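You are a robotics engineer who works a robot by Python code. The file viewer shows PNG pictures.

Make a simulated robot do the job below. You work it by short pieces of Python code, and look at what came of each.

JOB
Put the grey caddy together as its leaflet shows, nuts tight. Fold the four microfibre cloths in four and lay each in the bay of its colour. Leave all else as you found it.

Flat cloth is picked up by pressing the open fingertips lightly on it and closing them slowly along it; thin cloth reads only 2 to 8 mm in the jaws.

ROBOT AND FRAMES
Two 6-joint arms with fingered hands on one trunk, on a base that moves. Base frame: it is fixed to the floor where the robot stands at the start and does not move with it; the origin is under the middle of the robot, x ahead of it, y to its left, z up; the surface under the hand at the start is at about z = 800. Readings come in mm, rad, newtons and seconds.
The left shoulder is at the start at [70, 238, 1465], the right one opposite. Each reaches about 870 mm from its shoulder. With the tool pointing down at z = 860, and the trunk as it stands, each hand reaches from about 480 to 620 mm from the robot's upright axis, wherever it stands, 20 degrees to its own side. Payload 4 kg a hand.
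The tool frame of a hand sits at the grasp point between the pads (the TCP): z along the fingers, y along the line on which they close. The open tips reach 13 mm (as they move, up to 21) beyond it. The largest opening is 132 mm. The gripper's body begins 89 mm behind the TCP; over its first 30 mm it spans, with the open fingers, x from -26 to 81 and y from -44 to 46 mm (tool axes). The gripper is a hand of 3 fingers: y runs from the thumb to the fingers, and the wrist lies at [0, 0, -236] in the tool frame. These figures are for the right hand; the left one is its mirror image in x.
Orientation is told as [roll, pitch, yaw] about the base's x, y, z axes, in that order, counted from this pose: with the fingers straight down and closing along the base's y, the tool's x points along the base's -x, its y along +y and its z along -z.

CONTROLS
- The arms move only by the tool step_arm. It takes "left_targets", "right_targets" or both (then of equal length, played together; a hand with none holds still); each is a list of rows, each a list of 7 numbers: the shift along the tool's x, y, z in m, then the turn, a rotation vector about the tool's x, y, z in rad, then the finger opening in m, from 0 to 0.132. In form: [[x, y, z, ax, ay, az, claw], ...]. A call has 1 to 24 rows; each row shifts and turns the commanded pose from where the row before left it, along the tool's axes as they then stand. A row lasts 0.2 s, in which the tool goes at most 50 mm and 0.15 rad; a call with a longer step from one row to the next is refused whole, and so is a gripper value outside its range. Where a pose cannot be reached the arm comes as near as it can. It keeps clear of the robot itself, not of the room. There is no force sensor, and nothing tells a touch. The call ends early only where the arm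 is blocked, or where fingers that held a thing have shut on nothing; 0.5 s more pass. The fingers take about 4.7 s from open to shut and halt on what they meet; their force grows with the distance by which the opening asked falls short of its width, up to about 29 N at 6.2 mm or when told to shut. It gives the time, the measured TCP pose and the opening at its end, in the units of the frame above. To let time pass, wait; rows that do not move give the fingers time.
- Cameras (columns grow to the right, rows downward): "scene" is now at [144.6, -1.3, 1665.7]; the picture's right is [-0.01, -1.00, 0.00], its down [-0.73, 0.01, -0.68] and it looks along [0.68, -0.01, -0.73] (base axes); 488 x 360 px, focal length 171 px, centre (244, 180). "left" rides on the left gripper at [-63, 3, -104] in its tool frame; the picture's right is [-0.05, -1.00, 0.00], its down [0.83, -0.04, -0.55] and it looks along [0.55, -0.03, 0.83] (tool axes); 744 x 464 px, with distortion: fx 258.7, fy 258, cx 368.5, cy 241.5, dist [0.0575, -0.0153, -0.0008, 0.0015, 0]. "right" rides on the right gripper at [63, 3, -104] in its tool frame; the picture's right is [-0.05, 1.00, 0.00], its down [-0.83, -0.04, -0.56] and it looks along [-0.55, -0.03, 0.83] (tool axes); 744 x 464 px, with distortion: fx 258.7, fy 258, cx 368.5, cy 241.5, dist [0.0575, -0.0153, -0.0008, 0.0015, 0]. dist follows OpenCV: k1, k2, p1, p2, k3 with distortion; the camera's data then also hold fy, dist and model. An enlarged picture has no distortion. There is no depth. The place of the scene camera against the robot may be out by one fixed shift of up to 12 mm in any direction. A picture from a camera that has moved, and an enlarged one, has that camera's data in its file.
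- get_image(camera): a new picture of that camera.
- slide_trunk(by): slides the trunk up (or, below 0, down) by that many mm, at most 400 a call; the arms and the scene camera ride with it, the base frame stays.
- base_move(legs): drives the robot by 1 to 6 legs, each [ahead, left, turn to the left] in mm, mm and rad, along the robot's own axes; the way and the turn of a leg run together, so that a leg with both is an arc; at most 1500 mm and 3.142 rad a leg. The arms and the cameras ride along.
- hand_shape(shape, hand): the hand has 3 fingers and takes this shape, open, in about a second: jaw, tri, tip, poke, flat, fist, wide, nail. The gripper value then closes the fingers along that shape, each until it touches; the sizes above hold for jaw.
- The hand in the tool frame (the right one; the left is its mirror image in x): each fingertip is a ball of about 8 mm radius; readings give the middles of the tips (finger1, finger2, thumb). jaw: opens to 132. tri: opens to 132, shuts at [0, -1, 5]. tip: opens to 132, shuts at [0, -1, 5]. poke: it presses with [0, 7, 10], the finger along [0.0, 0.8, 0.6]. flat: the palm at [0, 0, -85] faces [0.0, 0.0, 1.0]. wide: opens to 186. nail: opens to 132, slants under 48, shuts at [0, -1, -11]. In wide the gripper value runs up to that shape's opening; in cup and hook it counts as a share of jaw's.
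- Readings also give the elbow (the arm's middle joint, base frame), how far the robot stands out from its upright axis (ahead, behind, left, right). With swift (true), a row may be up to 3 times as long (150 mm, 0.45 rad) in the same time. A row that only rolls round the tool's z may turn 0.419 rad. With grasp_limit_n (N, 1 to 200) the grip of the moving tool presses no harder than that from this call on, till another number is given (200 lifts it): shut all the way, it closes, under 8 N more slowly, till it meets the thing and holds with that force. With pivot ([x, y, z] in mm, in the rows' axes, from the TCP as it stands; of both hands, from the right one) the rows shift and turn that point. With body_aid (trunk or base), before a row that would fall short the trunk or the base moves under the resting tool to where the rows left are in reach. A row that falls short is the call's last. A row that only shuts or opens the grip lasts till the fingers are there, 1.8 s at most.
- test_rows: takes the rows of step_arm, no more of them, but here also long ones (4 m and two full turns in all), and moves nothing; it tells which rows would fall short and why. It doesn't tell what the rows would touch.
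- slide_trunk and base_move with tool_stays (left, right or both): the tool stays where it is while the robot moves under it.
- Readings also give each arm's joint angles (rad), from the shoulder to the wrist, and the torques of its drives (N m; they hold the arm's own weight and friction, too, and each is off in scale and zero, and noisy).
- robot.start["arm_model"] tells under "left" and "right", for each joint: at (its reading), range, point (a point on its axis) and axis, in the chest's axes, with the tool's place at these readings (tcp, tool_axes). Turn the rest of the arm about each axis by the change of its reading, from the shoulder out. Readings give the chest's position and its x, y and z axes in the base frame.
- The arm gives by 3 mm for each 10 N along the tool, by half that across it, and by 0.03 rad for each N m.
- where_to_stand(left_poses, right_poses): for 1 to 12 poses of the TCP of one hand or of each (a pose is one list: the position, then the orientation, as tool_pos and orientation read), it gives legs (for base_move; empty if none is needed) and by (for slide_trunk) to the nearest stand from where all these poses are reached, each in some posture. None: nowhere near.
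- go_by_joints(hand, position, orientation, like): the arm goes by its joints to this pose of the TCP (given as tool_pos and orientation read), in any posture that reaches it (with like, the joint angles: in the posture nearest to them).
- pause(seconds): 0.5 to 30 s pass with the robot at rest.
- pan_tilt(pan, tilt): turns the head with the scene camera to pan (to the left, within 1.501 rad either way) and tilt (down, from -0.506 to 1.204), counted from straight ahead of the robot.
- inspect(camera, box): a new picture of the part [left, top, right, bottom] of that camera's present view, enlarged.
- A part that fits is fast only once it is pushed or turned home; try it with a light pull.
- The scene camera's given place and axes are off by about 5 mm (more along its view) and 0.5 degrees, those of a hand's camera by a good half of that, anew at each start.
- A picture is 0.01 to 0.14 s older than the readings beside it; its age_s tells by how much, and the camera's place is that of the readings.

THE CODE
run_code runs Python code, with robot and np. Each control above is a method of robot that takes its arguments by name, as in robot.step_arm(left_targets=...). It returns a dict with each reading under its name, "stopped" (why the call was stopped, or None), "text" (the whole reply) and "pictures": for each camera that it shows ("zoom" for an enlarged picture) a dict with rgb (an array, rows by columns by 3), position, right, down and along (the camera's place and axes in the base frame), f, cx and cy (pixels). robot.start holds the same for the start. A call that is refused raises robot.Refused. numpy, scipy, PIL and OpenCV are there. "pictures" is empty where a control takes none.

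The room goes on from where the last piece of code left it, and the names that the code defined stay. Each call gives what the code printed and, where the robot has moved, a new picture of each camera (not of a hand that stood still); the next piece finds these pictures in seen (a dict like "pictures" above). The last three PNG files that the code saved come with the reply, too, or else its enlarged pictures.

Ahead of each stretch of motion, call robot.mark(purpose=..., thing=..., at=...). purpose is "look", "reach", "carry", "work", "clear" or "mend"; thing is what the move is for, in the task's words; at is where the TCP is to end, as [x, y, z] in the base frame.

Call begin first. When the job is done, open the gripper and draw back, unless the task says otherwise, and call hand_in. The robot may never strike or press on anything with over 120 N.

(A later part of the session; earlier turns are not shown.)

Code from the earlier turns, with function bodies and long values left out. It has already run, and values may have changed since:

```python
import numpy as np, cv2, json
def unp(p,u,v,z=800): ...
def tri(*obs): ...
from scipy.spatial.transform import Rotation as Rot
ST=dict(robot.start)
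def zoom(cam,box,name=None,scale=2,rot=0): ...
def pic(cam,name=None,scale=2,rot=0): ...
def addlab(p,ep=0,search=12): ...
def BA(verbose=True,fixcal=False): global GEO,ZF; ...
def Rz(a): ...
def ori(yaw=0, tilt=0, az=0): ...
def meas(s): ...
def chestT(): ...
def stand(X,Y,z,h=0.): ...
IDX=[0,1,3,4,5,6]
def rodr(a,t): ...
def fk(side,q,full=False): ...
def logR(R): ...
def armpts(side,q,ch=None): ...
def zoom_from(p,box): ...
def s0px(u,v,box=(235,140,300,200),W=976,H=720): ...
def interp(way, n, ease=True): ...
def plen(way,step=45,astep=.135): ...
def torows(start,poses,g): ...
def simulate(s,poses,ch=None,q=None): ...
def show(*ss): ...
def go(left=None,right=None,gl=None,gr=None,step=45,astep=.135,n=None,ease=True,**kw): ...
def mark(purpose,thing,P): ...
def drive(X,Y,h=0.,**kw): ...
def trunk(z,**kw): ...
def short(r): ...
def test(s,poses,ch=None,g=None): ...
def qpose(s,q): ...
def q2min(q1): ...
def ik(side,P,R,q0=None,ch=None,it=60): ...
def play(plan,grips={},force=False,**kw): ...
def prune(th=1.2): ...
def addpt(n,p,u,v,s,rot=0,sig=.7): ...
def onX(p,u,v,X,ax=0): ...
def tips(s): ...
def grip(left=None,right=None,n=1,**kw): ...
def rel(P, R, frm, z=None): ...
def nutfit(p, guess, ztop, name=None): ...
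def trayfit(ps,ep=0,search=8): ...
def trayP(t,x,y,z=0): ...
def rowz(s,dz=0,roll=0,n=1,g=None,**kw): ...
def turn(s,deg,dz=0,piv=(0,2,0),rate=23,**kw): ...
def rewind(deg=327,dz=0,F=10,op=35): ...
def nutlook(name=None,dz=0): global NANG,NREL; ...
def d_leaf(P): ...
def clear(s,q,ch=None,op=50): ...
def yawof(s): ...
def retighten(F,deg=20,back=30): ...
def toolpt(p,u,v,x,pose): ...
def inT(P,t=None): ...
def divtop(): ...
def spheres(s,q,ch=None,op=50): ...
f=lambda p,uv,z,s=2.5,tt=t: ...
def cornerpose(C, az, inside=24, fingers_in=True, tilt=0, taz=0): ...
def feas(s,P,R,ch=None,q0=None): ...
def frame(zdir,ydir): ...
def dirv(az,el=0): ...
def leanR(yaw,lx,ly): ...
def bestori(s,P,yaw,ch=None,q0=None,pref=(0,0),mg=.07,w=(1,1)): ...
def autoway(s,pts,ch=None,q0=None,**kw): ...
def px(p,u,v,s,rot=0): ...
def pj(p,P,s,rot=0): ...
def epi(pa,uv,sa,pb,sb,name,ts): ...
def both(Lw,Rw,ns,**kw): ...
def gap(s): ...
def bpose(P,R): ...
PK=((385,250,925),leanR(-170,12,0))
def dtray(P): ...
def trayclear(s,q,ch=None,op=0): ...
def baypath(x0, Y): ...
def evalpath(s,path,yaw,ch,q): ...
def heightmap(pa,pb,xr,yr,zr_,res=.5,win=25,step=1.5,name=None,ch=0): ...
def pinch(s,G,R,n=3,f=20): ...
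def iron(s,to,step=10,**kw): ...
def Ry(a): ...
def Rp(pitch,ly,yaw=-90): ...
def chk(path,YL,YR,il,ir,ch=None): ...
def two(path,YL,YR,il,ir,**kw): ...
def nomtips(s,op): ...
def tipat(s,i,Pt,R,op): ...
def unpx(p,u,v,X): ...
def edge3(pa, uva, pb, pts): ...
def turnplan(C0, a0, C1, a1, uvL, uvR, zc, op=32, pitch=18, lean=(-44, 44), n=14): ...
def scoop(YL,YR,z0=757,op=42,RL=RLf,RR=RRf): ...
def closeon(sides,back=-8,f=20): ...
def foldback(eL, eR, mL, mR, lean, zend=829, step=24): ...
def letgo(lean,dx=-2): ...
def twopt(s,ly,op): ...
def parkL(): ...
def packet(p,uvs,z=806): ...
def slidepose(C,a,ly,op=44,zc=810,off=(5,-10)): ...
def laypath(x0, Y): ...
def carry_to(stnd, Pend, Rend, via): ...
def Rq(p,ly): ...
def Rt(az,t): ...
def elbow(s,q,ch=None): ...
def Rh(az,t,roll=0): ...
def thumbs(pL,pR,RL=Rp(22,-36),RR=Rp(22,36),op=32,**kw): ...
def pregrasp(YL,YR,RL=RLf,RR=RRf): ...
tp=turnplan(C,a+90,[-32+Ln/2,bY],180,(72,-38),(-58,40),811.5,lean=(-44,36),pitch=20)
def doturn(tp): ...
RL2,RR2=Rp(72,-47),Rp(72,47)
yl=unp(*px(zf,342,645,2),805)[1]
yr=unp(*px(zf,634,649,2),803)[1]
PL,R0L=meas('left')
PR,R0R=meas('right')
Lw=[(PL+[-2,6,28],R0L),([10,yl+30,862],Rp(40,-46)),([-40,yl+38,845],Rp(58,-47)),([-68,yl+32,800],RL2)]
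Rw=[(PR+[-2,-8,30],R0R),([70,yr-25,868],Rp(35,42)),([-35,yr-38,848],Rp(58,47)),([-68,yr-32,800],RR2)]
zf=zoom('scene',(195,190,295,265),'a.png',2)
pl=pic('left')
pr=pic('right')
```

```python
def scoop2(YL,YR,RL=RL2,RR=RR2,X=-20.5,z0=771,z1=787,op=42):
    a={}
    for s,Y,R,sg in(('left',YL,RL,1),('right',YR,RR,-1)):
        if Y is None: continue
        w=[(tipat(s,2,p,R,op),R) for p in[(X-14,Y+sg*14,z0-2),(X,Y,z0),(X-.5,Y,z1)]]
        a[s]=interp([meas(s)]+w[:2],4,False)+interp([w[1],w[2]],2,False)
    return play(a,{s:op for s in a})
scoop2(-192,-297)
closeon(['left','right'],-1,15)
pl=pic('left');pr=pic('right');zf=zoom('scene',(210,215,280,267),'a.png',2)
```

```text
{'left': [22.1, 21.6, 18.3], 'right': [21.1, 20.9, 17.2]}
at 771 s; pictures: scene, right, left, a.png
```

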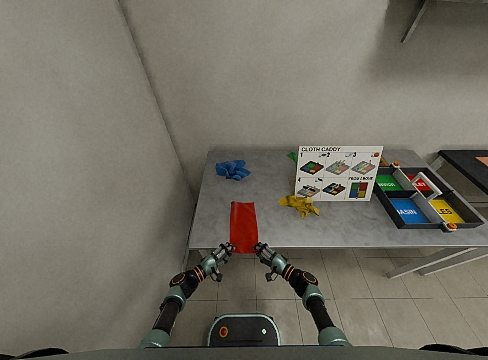

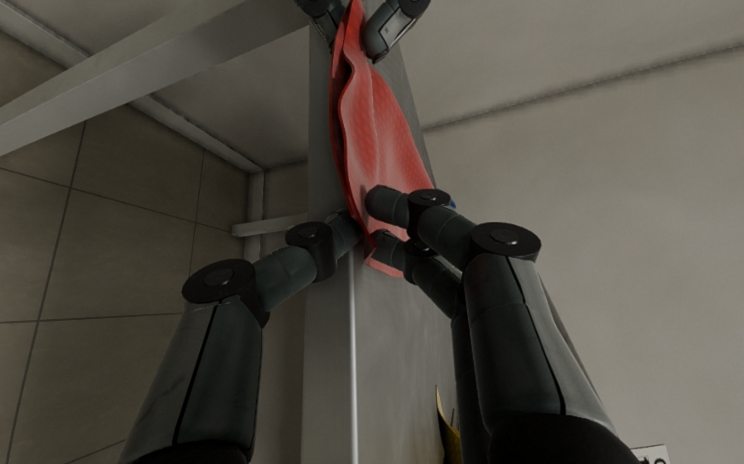

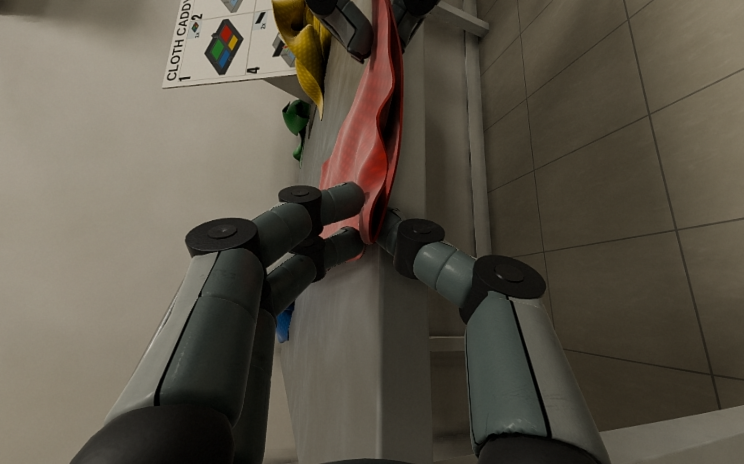

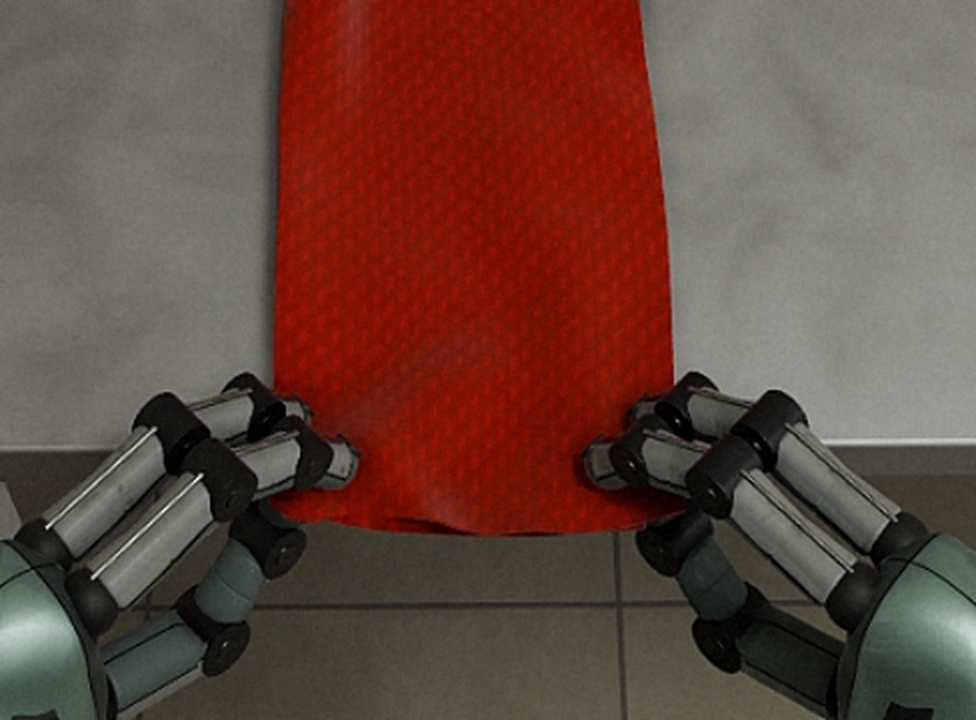

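```python
YL,YR=meas('left')[0][1]+2,meas('right')[0][1]-2;print(YL,YR,YL-YR)
path=[(-10,880,58),(0,1000,35),(-10,1080,20),(-50,1070,15),(-55,1005,15),(0,985,15),(70,975,20),(130,955,25),(180,925,30)]
chk(path,YL,YR,-47,47)
mark('work','fold the red cloth again',[180,YR,925])
two(path,YL,YR,-47,47,step=30)
print(gap('left'),gap('right'))
zf=zoom('scene',(200,185,290,252),'a.png',2);pl=pic('left');pr=pic('right')
```

```text
-187.52735222337984 -301.59647133968923 114.0691191163094
left [0.14, 0.12, 0.11, 0.1, 0.12, 0.13, 0.14, 0.14, 0.18]
right [0.15, 0.13, 0.13, 0.12, 0.13, 0.14, 0.14, 0.15, 0.18]
[20.  19.8 15.8] [19.2 19.3 15. ]
at 776 s; pictures: scene, right, left, a.png
```

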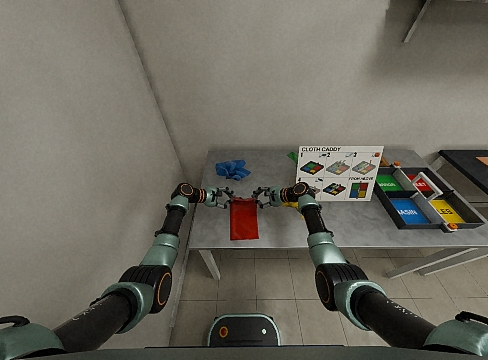

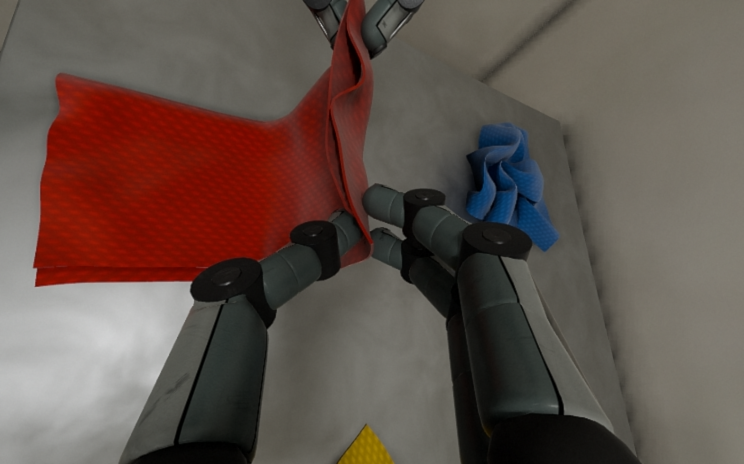

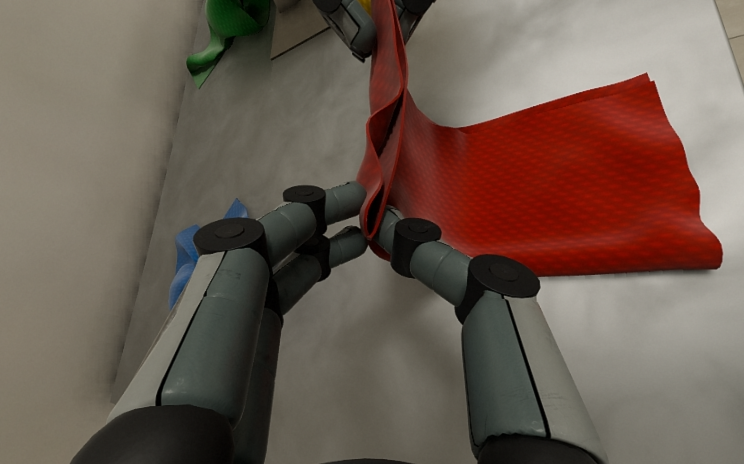

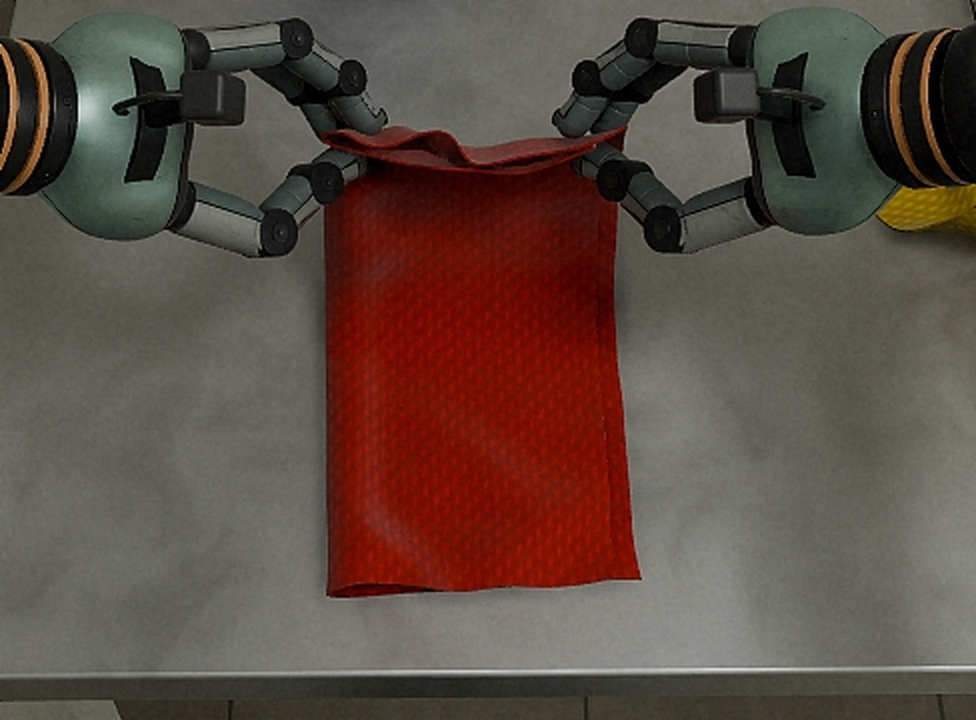

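```python
eL=tri(px(pl,721,265,1),px(zf,327,596,2))[0];eR=unp(*px(pr,35,286,1),802);eR2=unp(*px(pr,35,267,1),805);print(eL,eR,eR2)
foldback(eL,eR,(22,7),(22,17),47,831)
zf=zoom('scene',(200,195,290,262),'a.png',2)
```

```text
[  25.6 -180.8  804.5] [  33.8 -317.6  802. ] [  33.2 -307.2  805. ]
left [  47.2 -187.6  831.1] rpy [  67.2  -22.6 -132.5] grip 2.1 q [-0.08, -0.02, 1.21, 1.45, -0.82, -1.42]
right [  55.4 -300.6  831. ] rpy [ 66.8  23.1 -47.6] grip 1.1 q [-0.05, -0.02, 1.18, 1.44, -0.83, -1.4]
[19.2 18.6 14.5] [19.2 19.3 15. ]
at 778 s; pictures: scene, right, left, a.png
```

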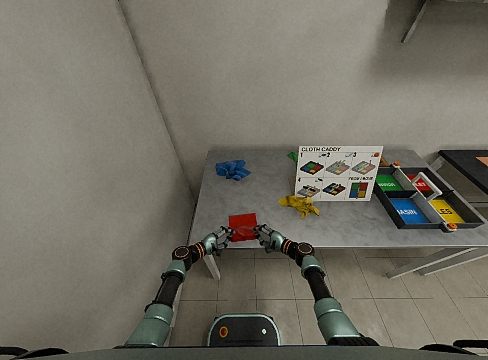

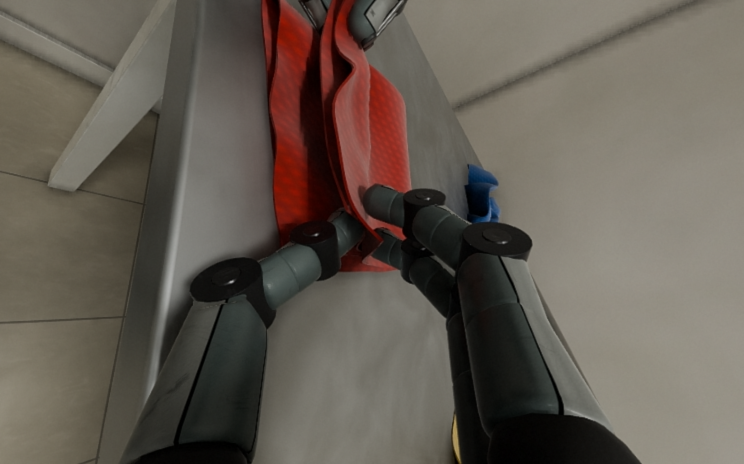

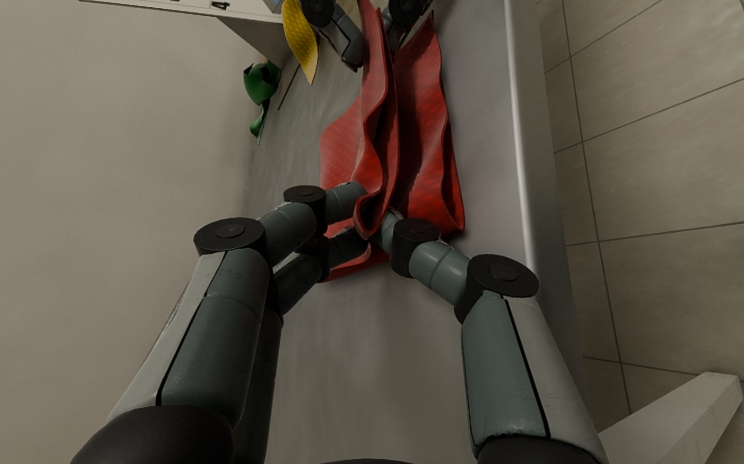

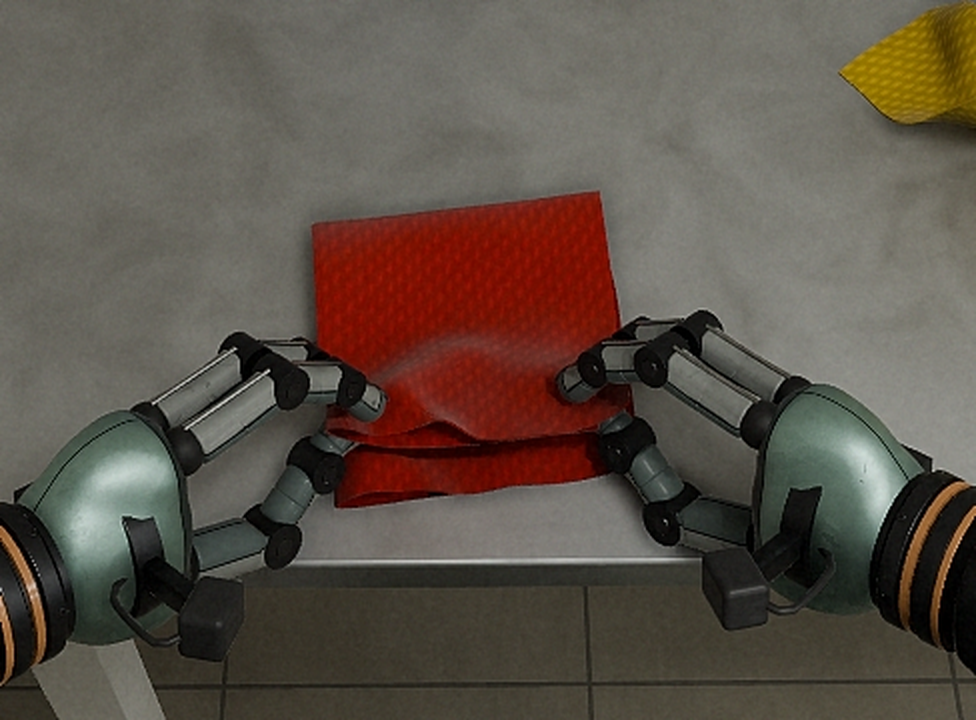

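```python
print(unp(*px(zf,336,507,2),804),unp(*px(zf,600,476,2),803),unp(*px(zf,330,428,2),830),unp(*px(zf,400,447,2),826),unp(*px(zf,580,435,2),826))
PL,RL=meas('left');PR,RR=meas('right')
go(left=[(PL+[-10,-2,0],RL)],right=[(PR+[-4,-2,0],RR)],n=2)
mark('clear','red cloth',[40,-335,870])
letgo(47)
zf=zoom('scene',(200,195,290,262),'a.png',2);pl=pic('left');pr=pic('right')
```

```text
[  16.7 -184.8  804. ] [  29.9 -299.4  803. ] [  40.7 -182.7  830. ] [  33.8 -212.7  826. ] [  38.5 -290.1  826. ]
at 781 s; pictures: scene, right, left, a.png
```

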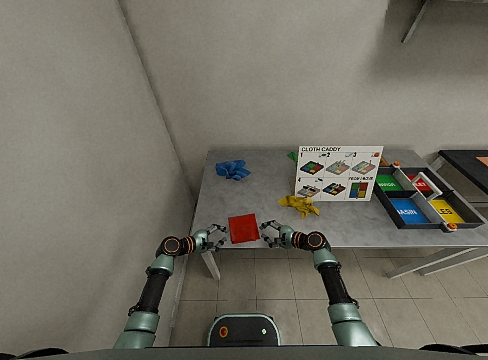

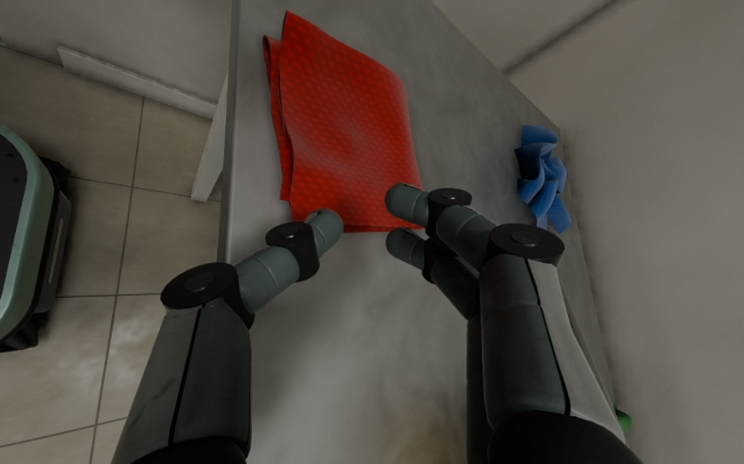

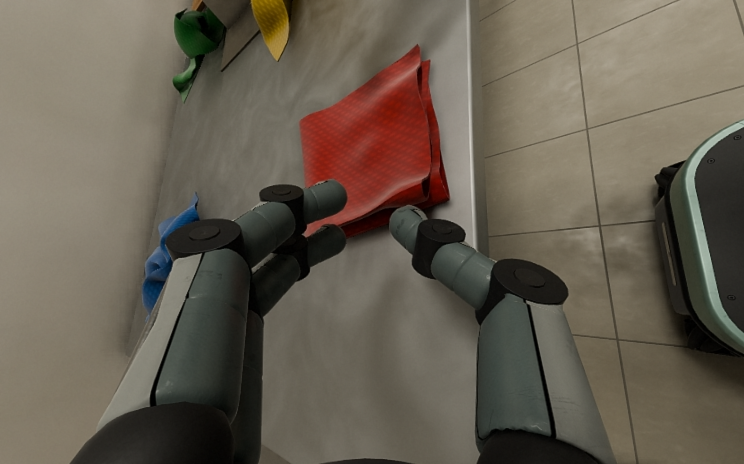

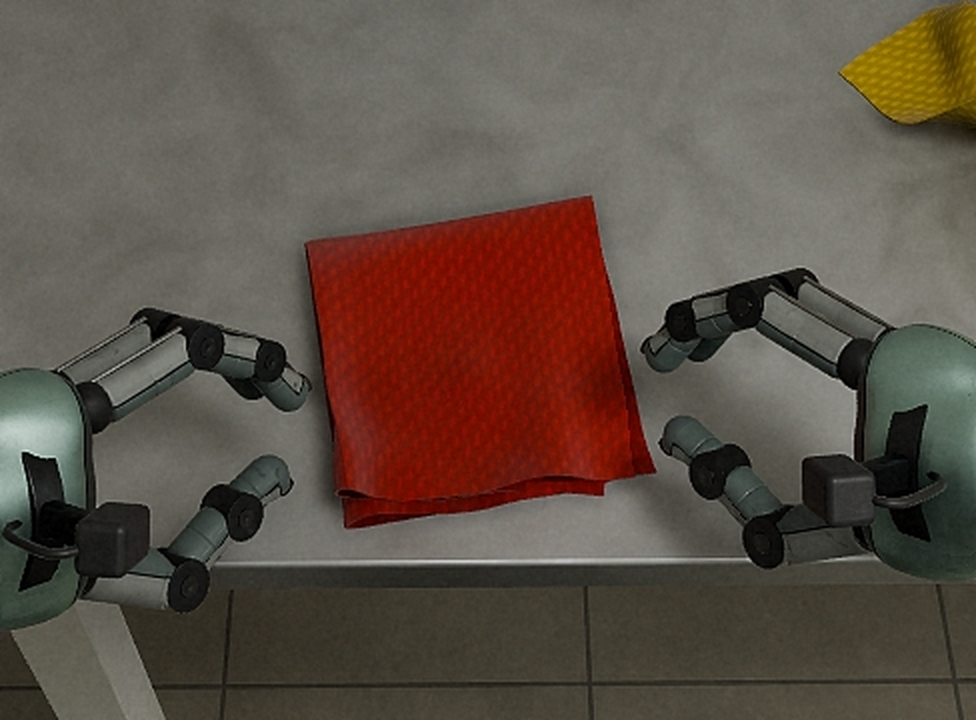

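```python
C,a,_=packet(zf,[(342,505),(632,477),(592,197),(305,243)],z=810)
Pp=unp(*px(zf,582,456,2),810)
for uv in[(604,494),(635,475),(656,472)]: print(unp(*px(zf,*uv,2),805))
a1=-22
M=Rz(np.radians(a1-a))[:2,:2];rel=M@(Pp-C)[:2];C1=np.array([-19,-345])-rel;print(Pp,rel,C1)
tp=turnplan(C,a,C1,a1,(22,36),(5,-32),810.5,lean=(-50,42),pitch=22,n=9)
for s in tp: print(s,simulate(s,tp[s])[:2],np.round(tp[s][0][0]),np.round(tp[s][-1][0]))
print(min(np.linalg.norm(l[0]-r[0]) for l,r in zip(tp['left'],tp['right'])))
print([round(feas('right',[-20,-345,810],Rp(72,l),None,ST['right_joint angles'])[0],2) for l in (20,28,35,42)])
```

```text
[[15.0, -188.0], [26.0, -313.0], [165.0, -302.0], [141.0, -165.0]] centre [  86.8 -241.9  810. ] angle 7.4 size 133 132
[  21.1 -300.5  805. ]
[  29.4 -314.5  805. ]
[  30.7 -323.7  805. ]
[  36.  -291.5  810. ] [-68.6 -18.2] [  49.6 -326.8]
left (0.06753688988828496, -0.005682823673812565) [ 126. -200.  822.] [ 106. -299.  822.]
right (0.08213305605265639, 0.08265673424205439) [ 118. -276.  823.] [  64. -361.  823.]
74.89517019023968
[0.04, 0.11, 0.16, 0.21]
at 781 s; pictures: none, as the robot has not moved
```

```python
C1=np.array([-18,-322])-rel
tp=turnplan(C,a,C1,a1,(22,36),(5,-32),810.5,lean=(-53,42),pitch=22,n=8)
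for s in tp: print(s,simulate(s,tp[s])[:2])
mark('work','red cloth to the table edge',tp['right'][-1][0])
doturn(tp)
zf=zoom('scene',(210,200,300,267),'a.png',2);pl=pic('left');pr=pic('right')
```

```text
left (0.07246563912572286, 0.05847698760489256)
right (0.07845446955344157, 0.08265673424205439)
at 785 s; pictures: scene, right, left, a.png
```

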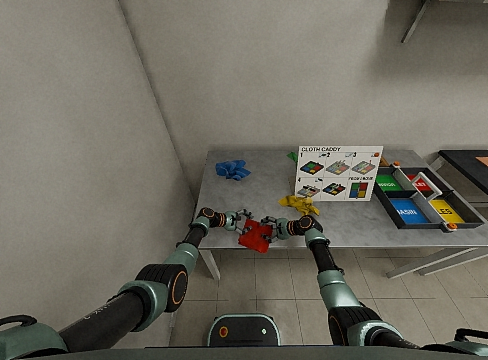

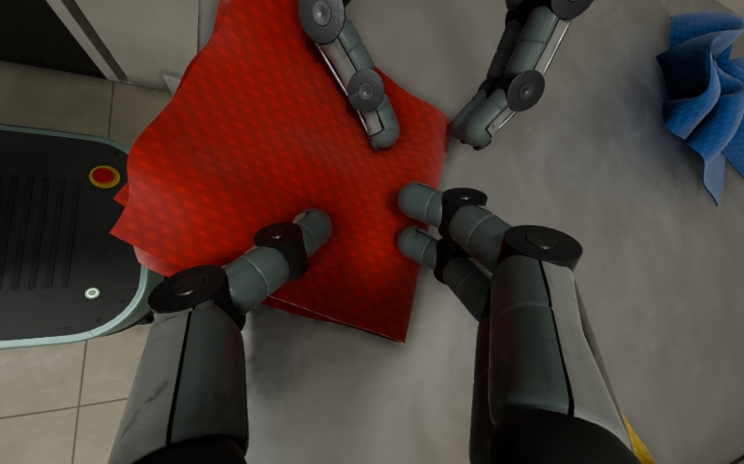

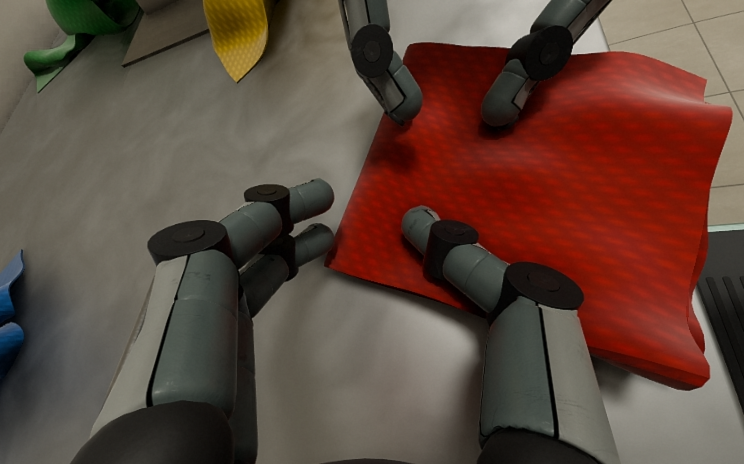

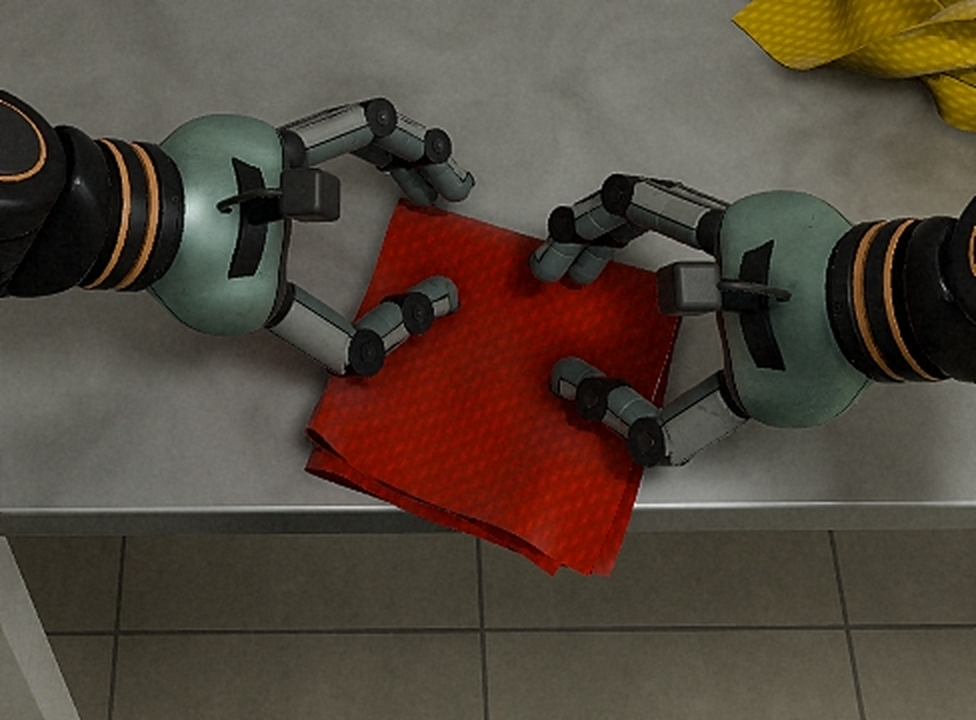

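```python
Pp=unp(*px(zf,552,533,2),805)+[-5,0,0];print(Pp)
PL,RL=meas('left');PR,RR=meas('right')
go(left=[(PL+[-5,0,0],RL)],right=[(PR+[-5,0,0],RR)],n=2)
RC=Rp(72,32)
mark('reach','loose corners of the folded red cloth',[-70,Pp[1]-25,800])
go(right=[(PR+[-8,-6,26],RR),([-30,Pp[1]-45,850],Rp(52,38)),([-78,Pp[1]-28,802],RC)],gr=42,step=32)
zf=zoom('scene',(210,210,300,277),'a.png',2);pl=pic('left');pr=pic('right');zr=zoom('right',(290,110,450,240),'b.png',2)
```

```text
[ -23.6 -321.5  805. ]
at 788 s; pictures: scene, right, left, a.png, b.png
```

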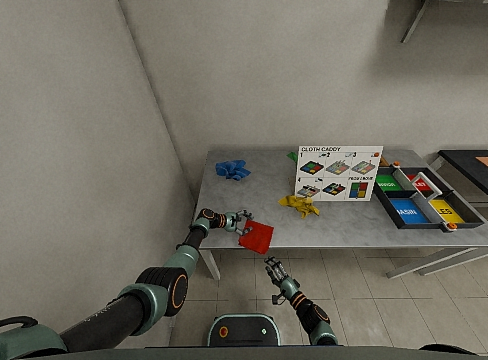

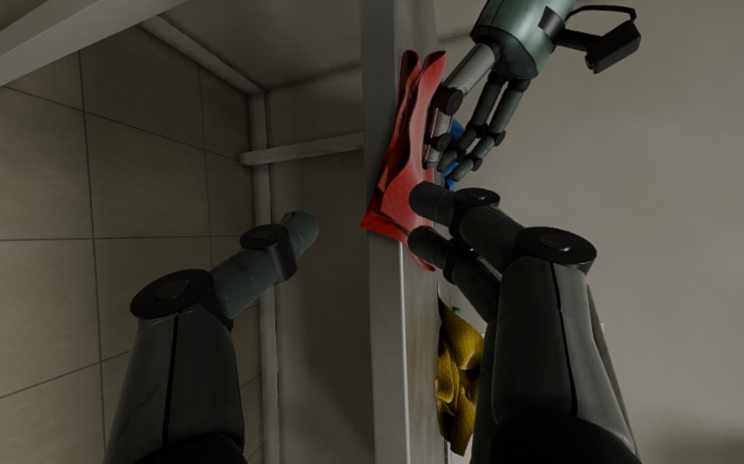

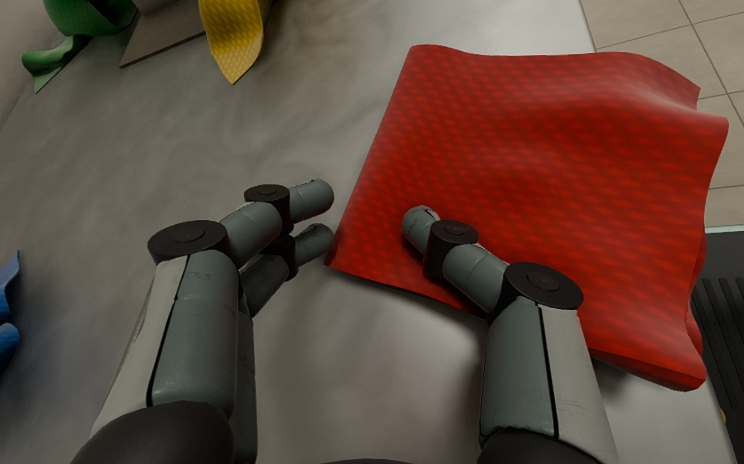

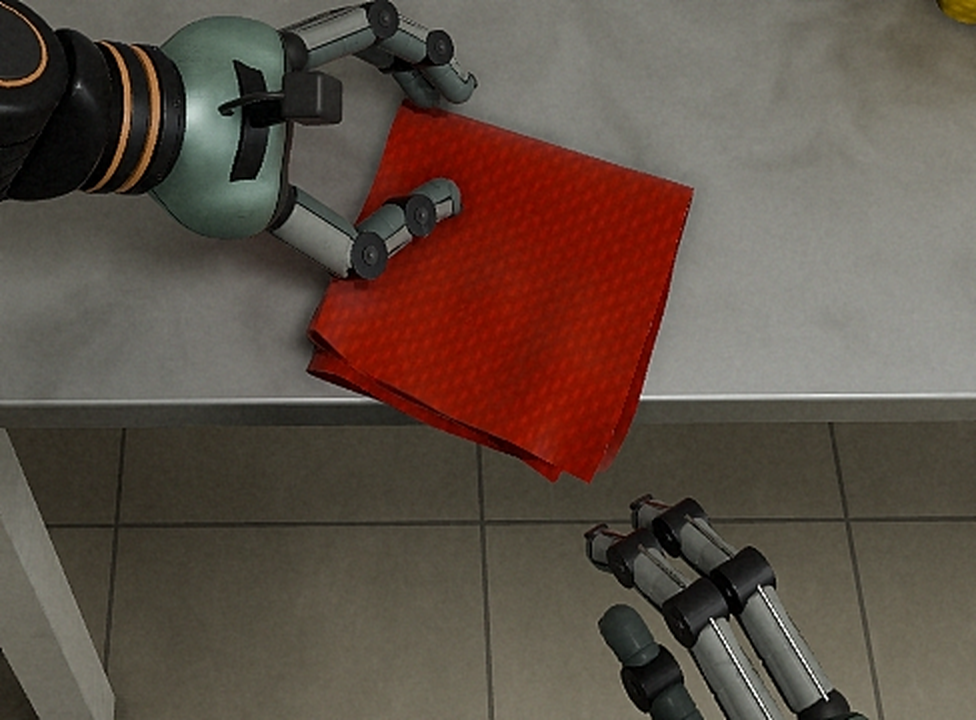

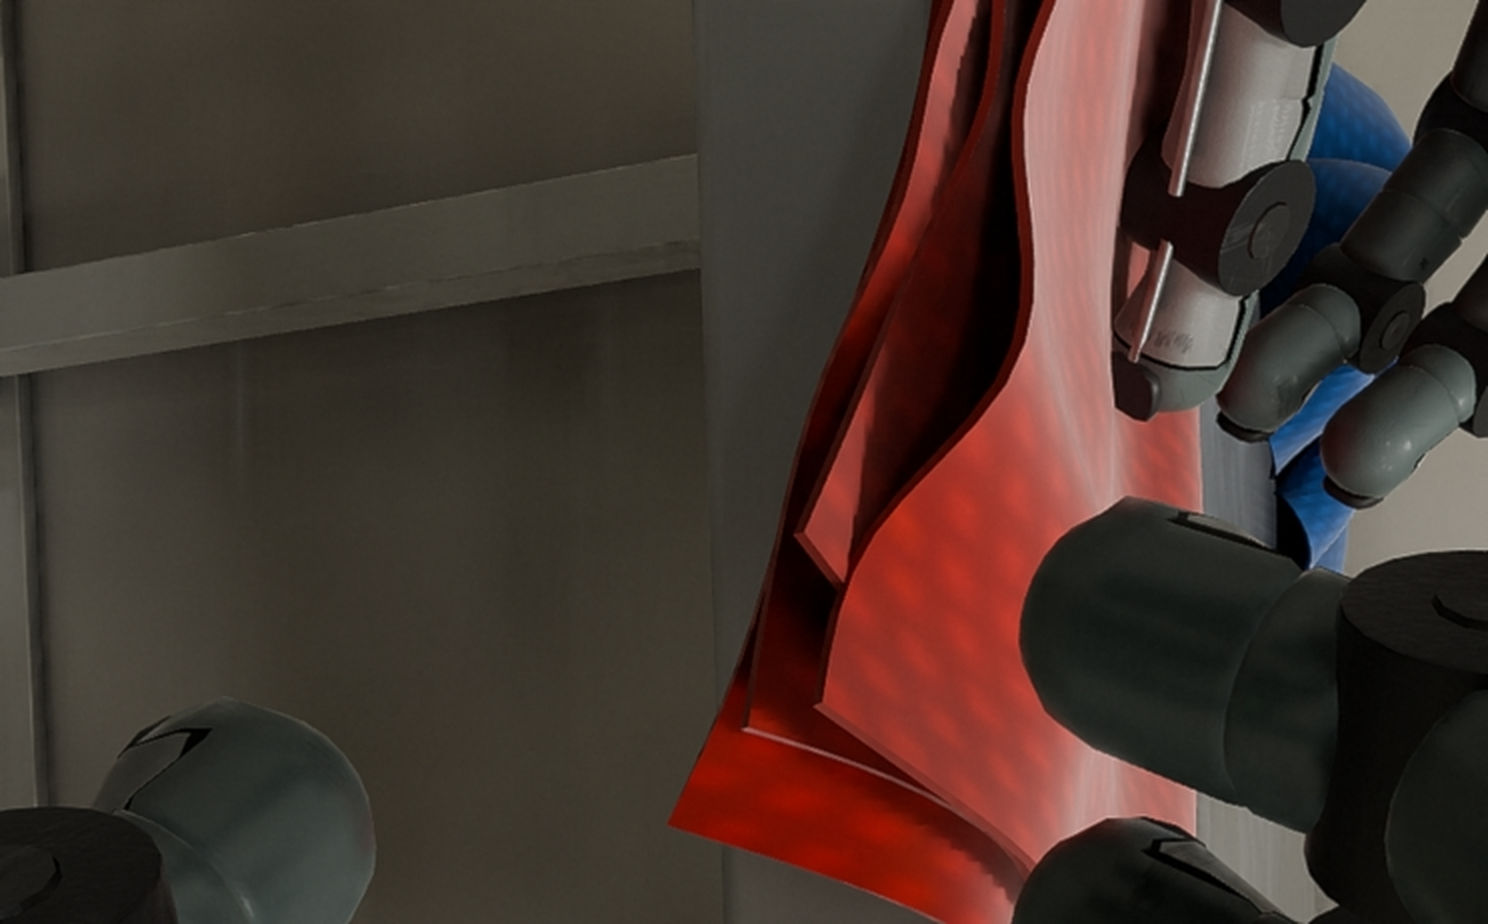

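```python
print(unpx(*px(zr,668,825,2),-32),tri(px(zr,797,535,2),px(zf,555,483,2)),tri(px(zr,818,705,2),px(zf,590,483,2)))
scoop2(None,-320,RR=RC,X=-20,z0=763,z1=786)
closeon(['right'],-1,20)
zf=zoom('scene',(210,210,300,277),'a.png',2);zr=zoom('right',(290,150,450,280),'b.png',2)
```

```text
[ -32.  -346.6  776.9] (array([ -38. , -322.4,  792.4]), [0.1, 0.1]) (array([ -38.5, -337.1,  793.8]), [0.1, 0.1])
{'right': [21.7, 22.5, 18.4]}
at 792 s; pictures: scene, right, a.png, b.png
```

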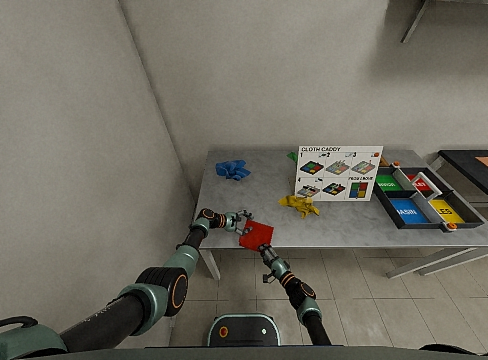

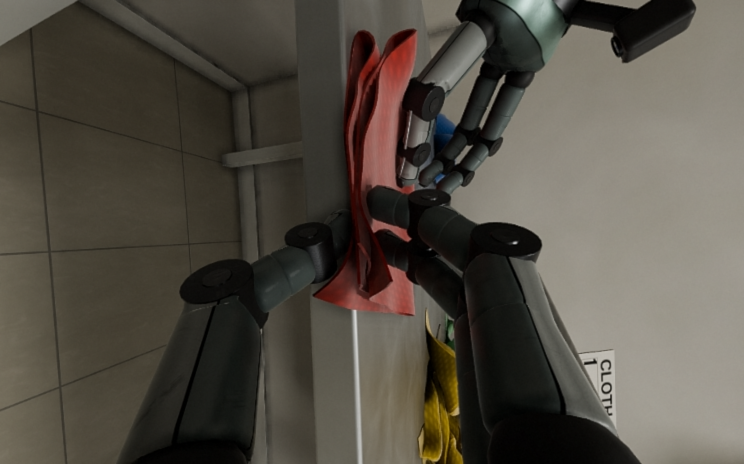

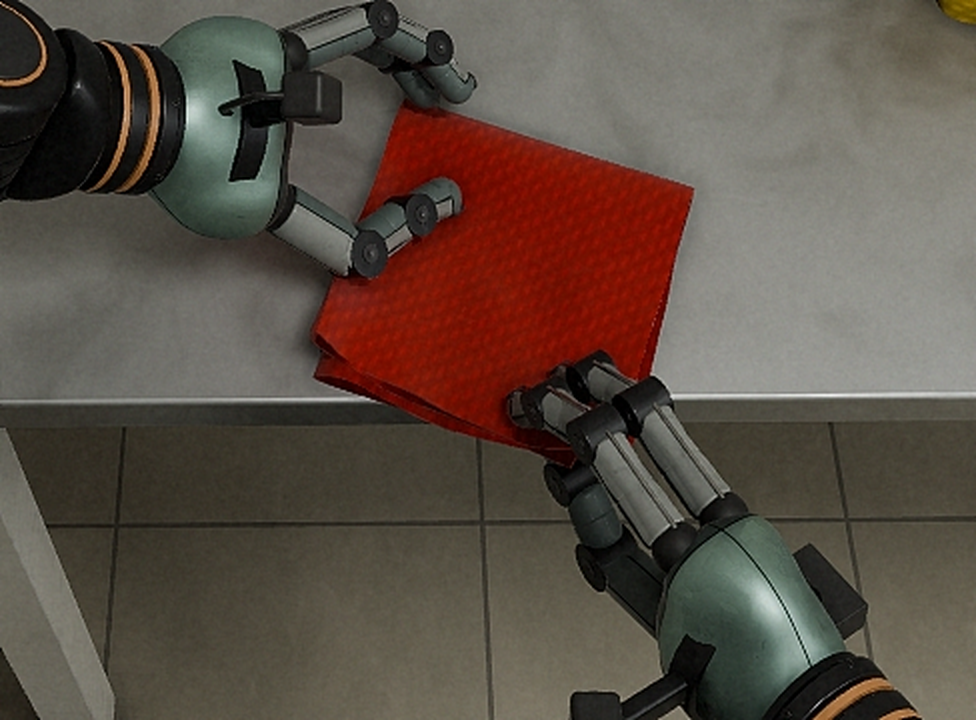

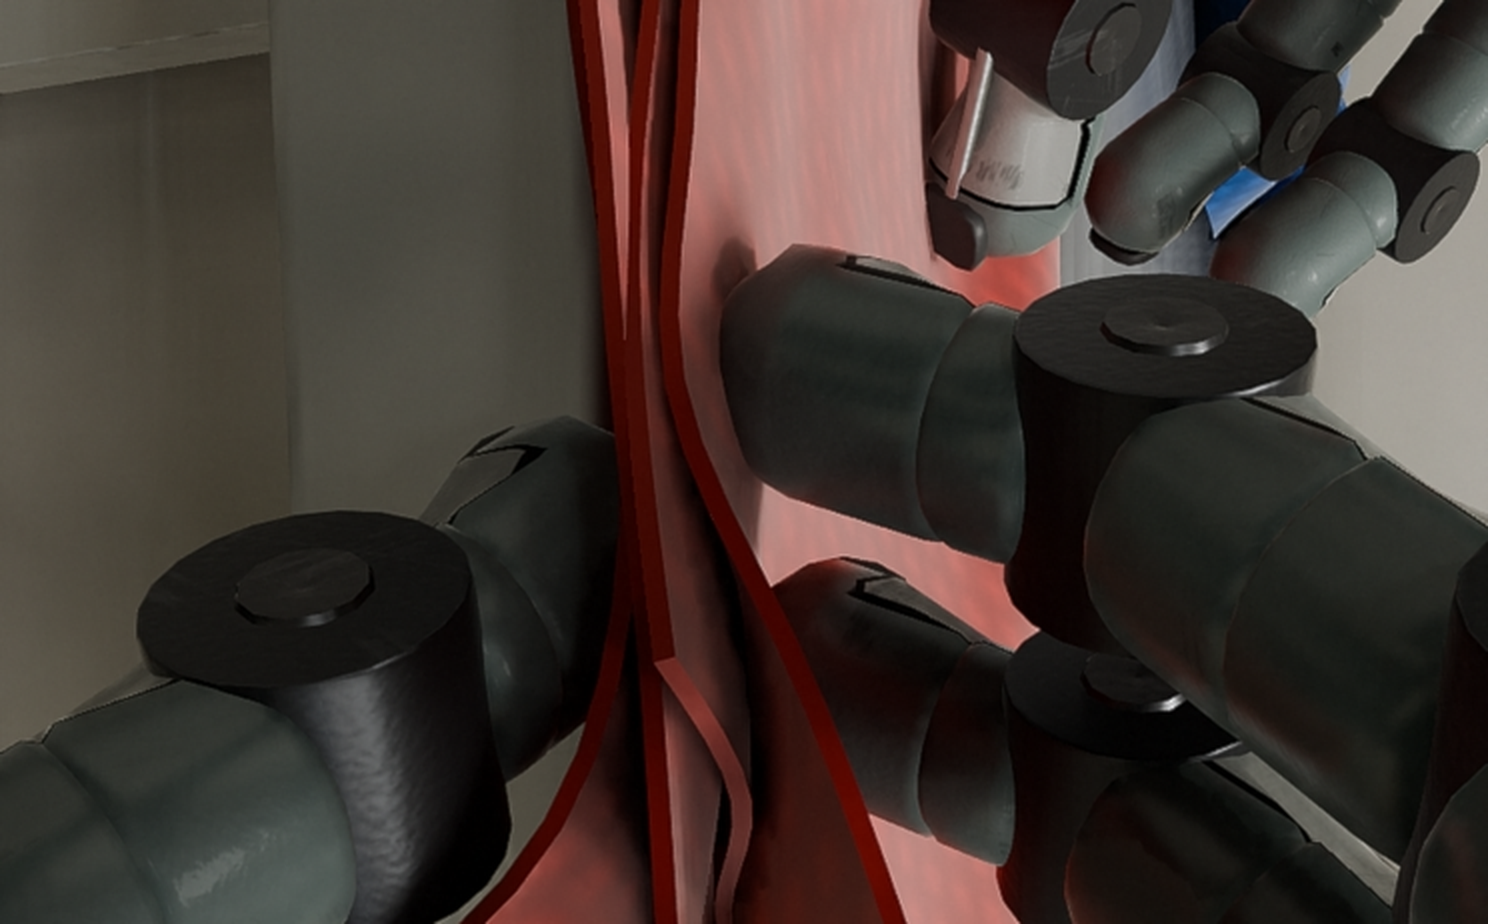

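```python
PL,RL=meas('left');PR,RR=meas('right')
mark('carry','folded red cloth',[95,-400,1010])
go(left=[(PL+[-5,15,30],RL),([40,-150,930],Rp(20,-55))],step=40)
w=[([0,-322,850],Rp(62,32)),([45,-335,930],Rp(40,28)),([95,-400,1010],Rp(14,16))]
print(simulate('right',interp([meas('right')]+w,12))[:2])
go(right=w,step=26)
print(gap('right'))
zf=zoom('scene',(240,170,320,230),'a.png',2);pl=pic('left','b.png',1);pr=pic('right')
```

```text
(0.053479089007696406, 0.027679259116205196)
[22.5 21.1 18. ]
at 798 s; pictures: scene, right, left, a.png, b.png
```

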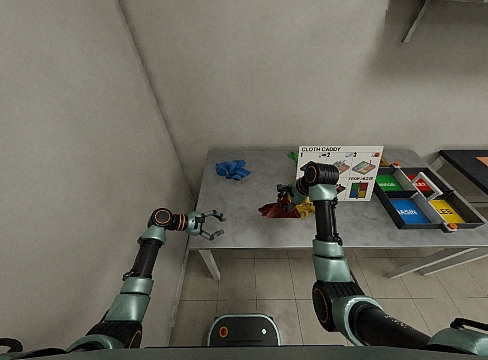

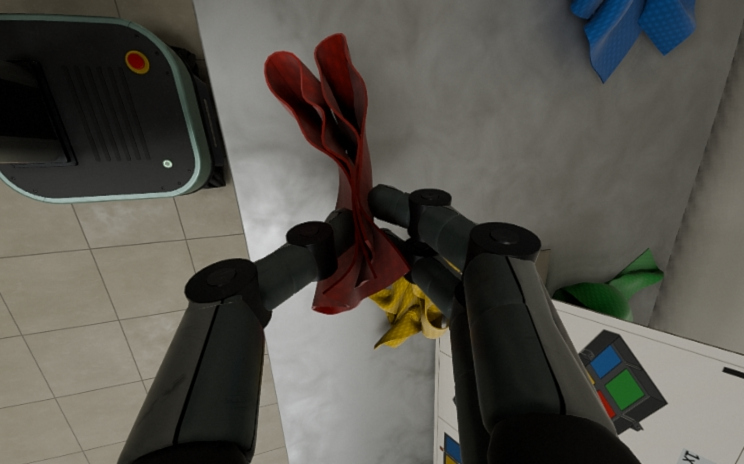

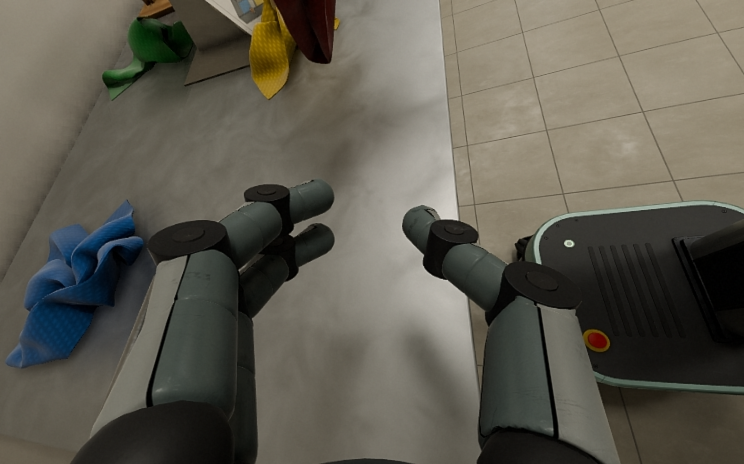

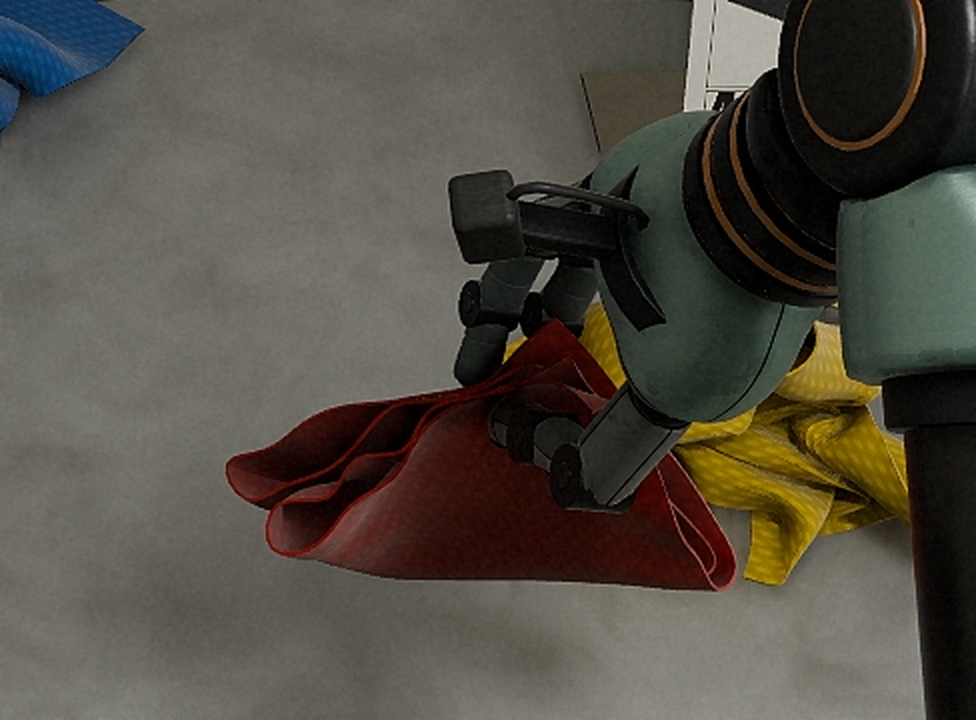

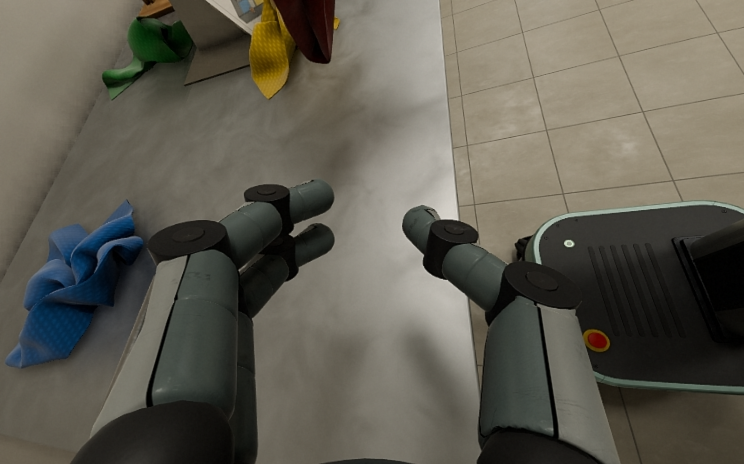

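```python
P0,R0=meas('right')
b=edge3(pl,(2*322,2*62),zf,[(300,558),(400,578),(500,580),(720,590)]);print('bottom',b,b[0]-P0)
s1=tri(px(zf,226,468,2),px(pr,337,35,1));s2=tri(px(zf,268,540,2),px(pr,276,52,1));s3=tri(px(zf,733,580,2),px(pr,322,311,1))
for s in(s1,s2,s3): print(s,s[0]-P0,np.linalg.norm(s[0]-P0))
print(PK)
```

```text
bottom (array([ 104.4, -340.1,  883.8]), np.float64(0.0)) [   8.5   61.4 -125.7]
(array([  98.9, -307.4,  956.4]), [0.9, 0.9]) [  3.   94.1 -53.1] 108.08060192528353
(array([  66.4, -318.8,  963.4]), [0.0, 0.0]) [-29.4  82.8 -46.1] 99.22296273229318
(array([  72.4, -491. ,  923.5]), [0.8, 0.8]) [-23.5 -89.5 -86. ] 126.31577547528411
((385, 250, 925), array([[ 1. ,  0.2,  0.2],
       [ 0.2, -1. ,  0. ],
       [ 0.2,  0. , -1. ]]))
at 798 s; pictures: none, as the robot has not moved
```

```python
BAY=dict(red=(359,-1285),green=(359,-1096),blue=(171,-1097),yellow=(171,-1285))
def diagR(az,tilt,inpl=5):
    # fingers' side faces az (the way the hand travels); tilt>0: tips point back (thumb side up); inpl: lean toward tool +x of the right hand
    R=ori(az-90,0,0);return R@Rot.from_rotvec([np.radians(tilt),0,0]).as_matrix()@Rot.from_rotvec([0,np.radians(inpl),0]).as_matrix()
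def diagpath(bay,az,tilts,inpl=5,prof=((-95,205),(-85,178),(-60,155),(-25,125),(15,85),(50,38))):
    c=np.array(BAY[bay],float);u=dirv(az)[:2]
    return [(np.r_[c+u*d,805+h],diagR(az,t,inpl)) for (d,h),t in zip(prof,tilts)]
R=diagR(45,10);print(R[:,2],R[:,1])
for st in [(-200,-1131,10),(-215,-1080,0),(-230,-1080,5),(-200,-1060,0)]:
  for cz in (1400,1450):
    ch=stand(st[0],st[1],cz,np.radians(st[2]));q=None;out=[]
    for P,R in diagpath('red',45,(0,0,0,2,4,6)):
        m,q=feas('right',P,R,ch,q);out.append(round(m,2))
    print(st,cz,out,np.round(q[IDX],2),trayclear('right',q,ch,22))
```

```text
[-0.2 -0.1 -1. ] [ 0.7  0.7 -0.2]
(-200, -1131, 10) 1400 [-0.49, -0.21, 0.01, 0.1, 0.23, 0.24] [ 0.7 -0.   0.7 -0.  -1.5 -0.6] (11, 'handle', 'cam')
(-200, -1131, 10) 1450 [0.01, 0.08, 0.16, 0.25, 0.24, -0.1] [ 0.8 -0.   0.4 -0.  -1.3 -0.6] (8, 'handle', 'cam')
(-215, -1080, 0) 1400 [-0.41, -0.09, 0.07, 0.19, 0.2, -0.25] [ 1.  -0.1  0.1 -0.1 -1.2 -0.7] (7, 'handle', 'cam')
(-215, -1080, 0) 1450 [0.03, 0.12, 0.21, 0.22, 0.24, -0.45] [ 0.8 -0.1  0.4 -0.1 -1.3 -0.7] (20, 'handle', 'cam')
(-230, -1080, 5) 1400 [-0.32, -0.03, 0.07, 0.18, 0.29, -0.18] [ 0.9 -0.   0.4 -0.  -1.4 -0.7] (6, 'handle', 'cam')
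(-230, -1080, 5) 1450 [0.05, 0.13, 0.21, 0.31, 0.31, -0.42] [ 0.9 -0.   0.1 -0.  -1.1 -0.7] (17, 'handle', 'cam')
(-200, -1060, 0) 1400 [-0.44, -0.13, 0.05, 0.16, 0.21, -0.1] [ 0.8 -0.1  0.4 -0.1 -1.4 -0.7] (7, 'handle', 'cam')
(-200, -1060, 0) 1450 [0.03, 0.11, 0.19, 0.24, 0.23, -0.35] [ 0.9 -0.1  0.1 -0.1 -1.1 -0.7] (13, 'handle', 'cam')
at 798 s; pictures: none, as the robot has not moved
```

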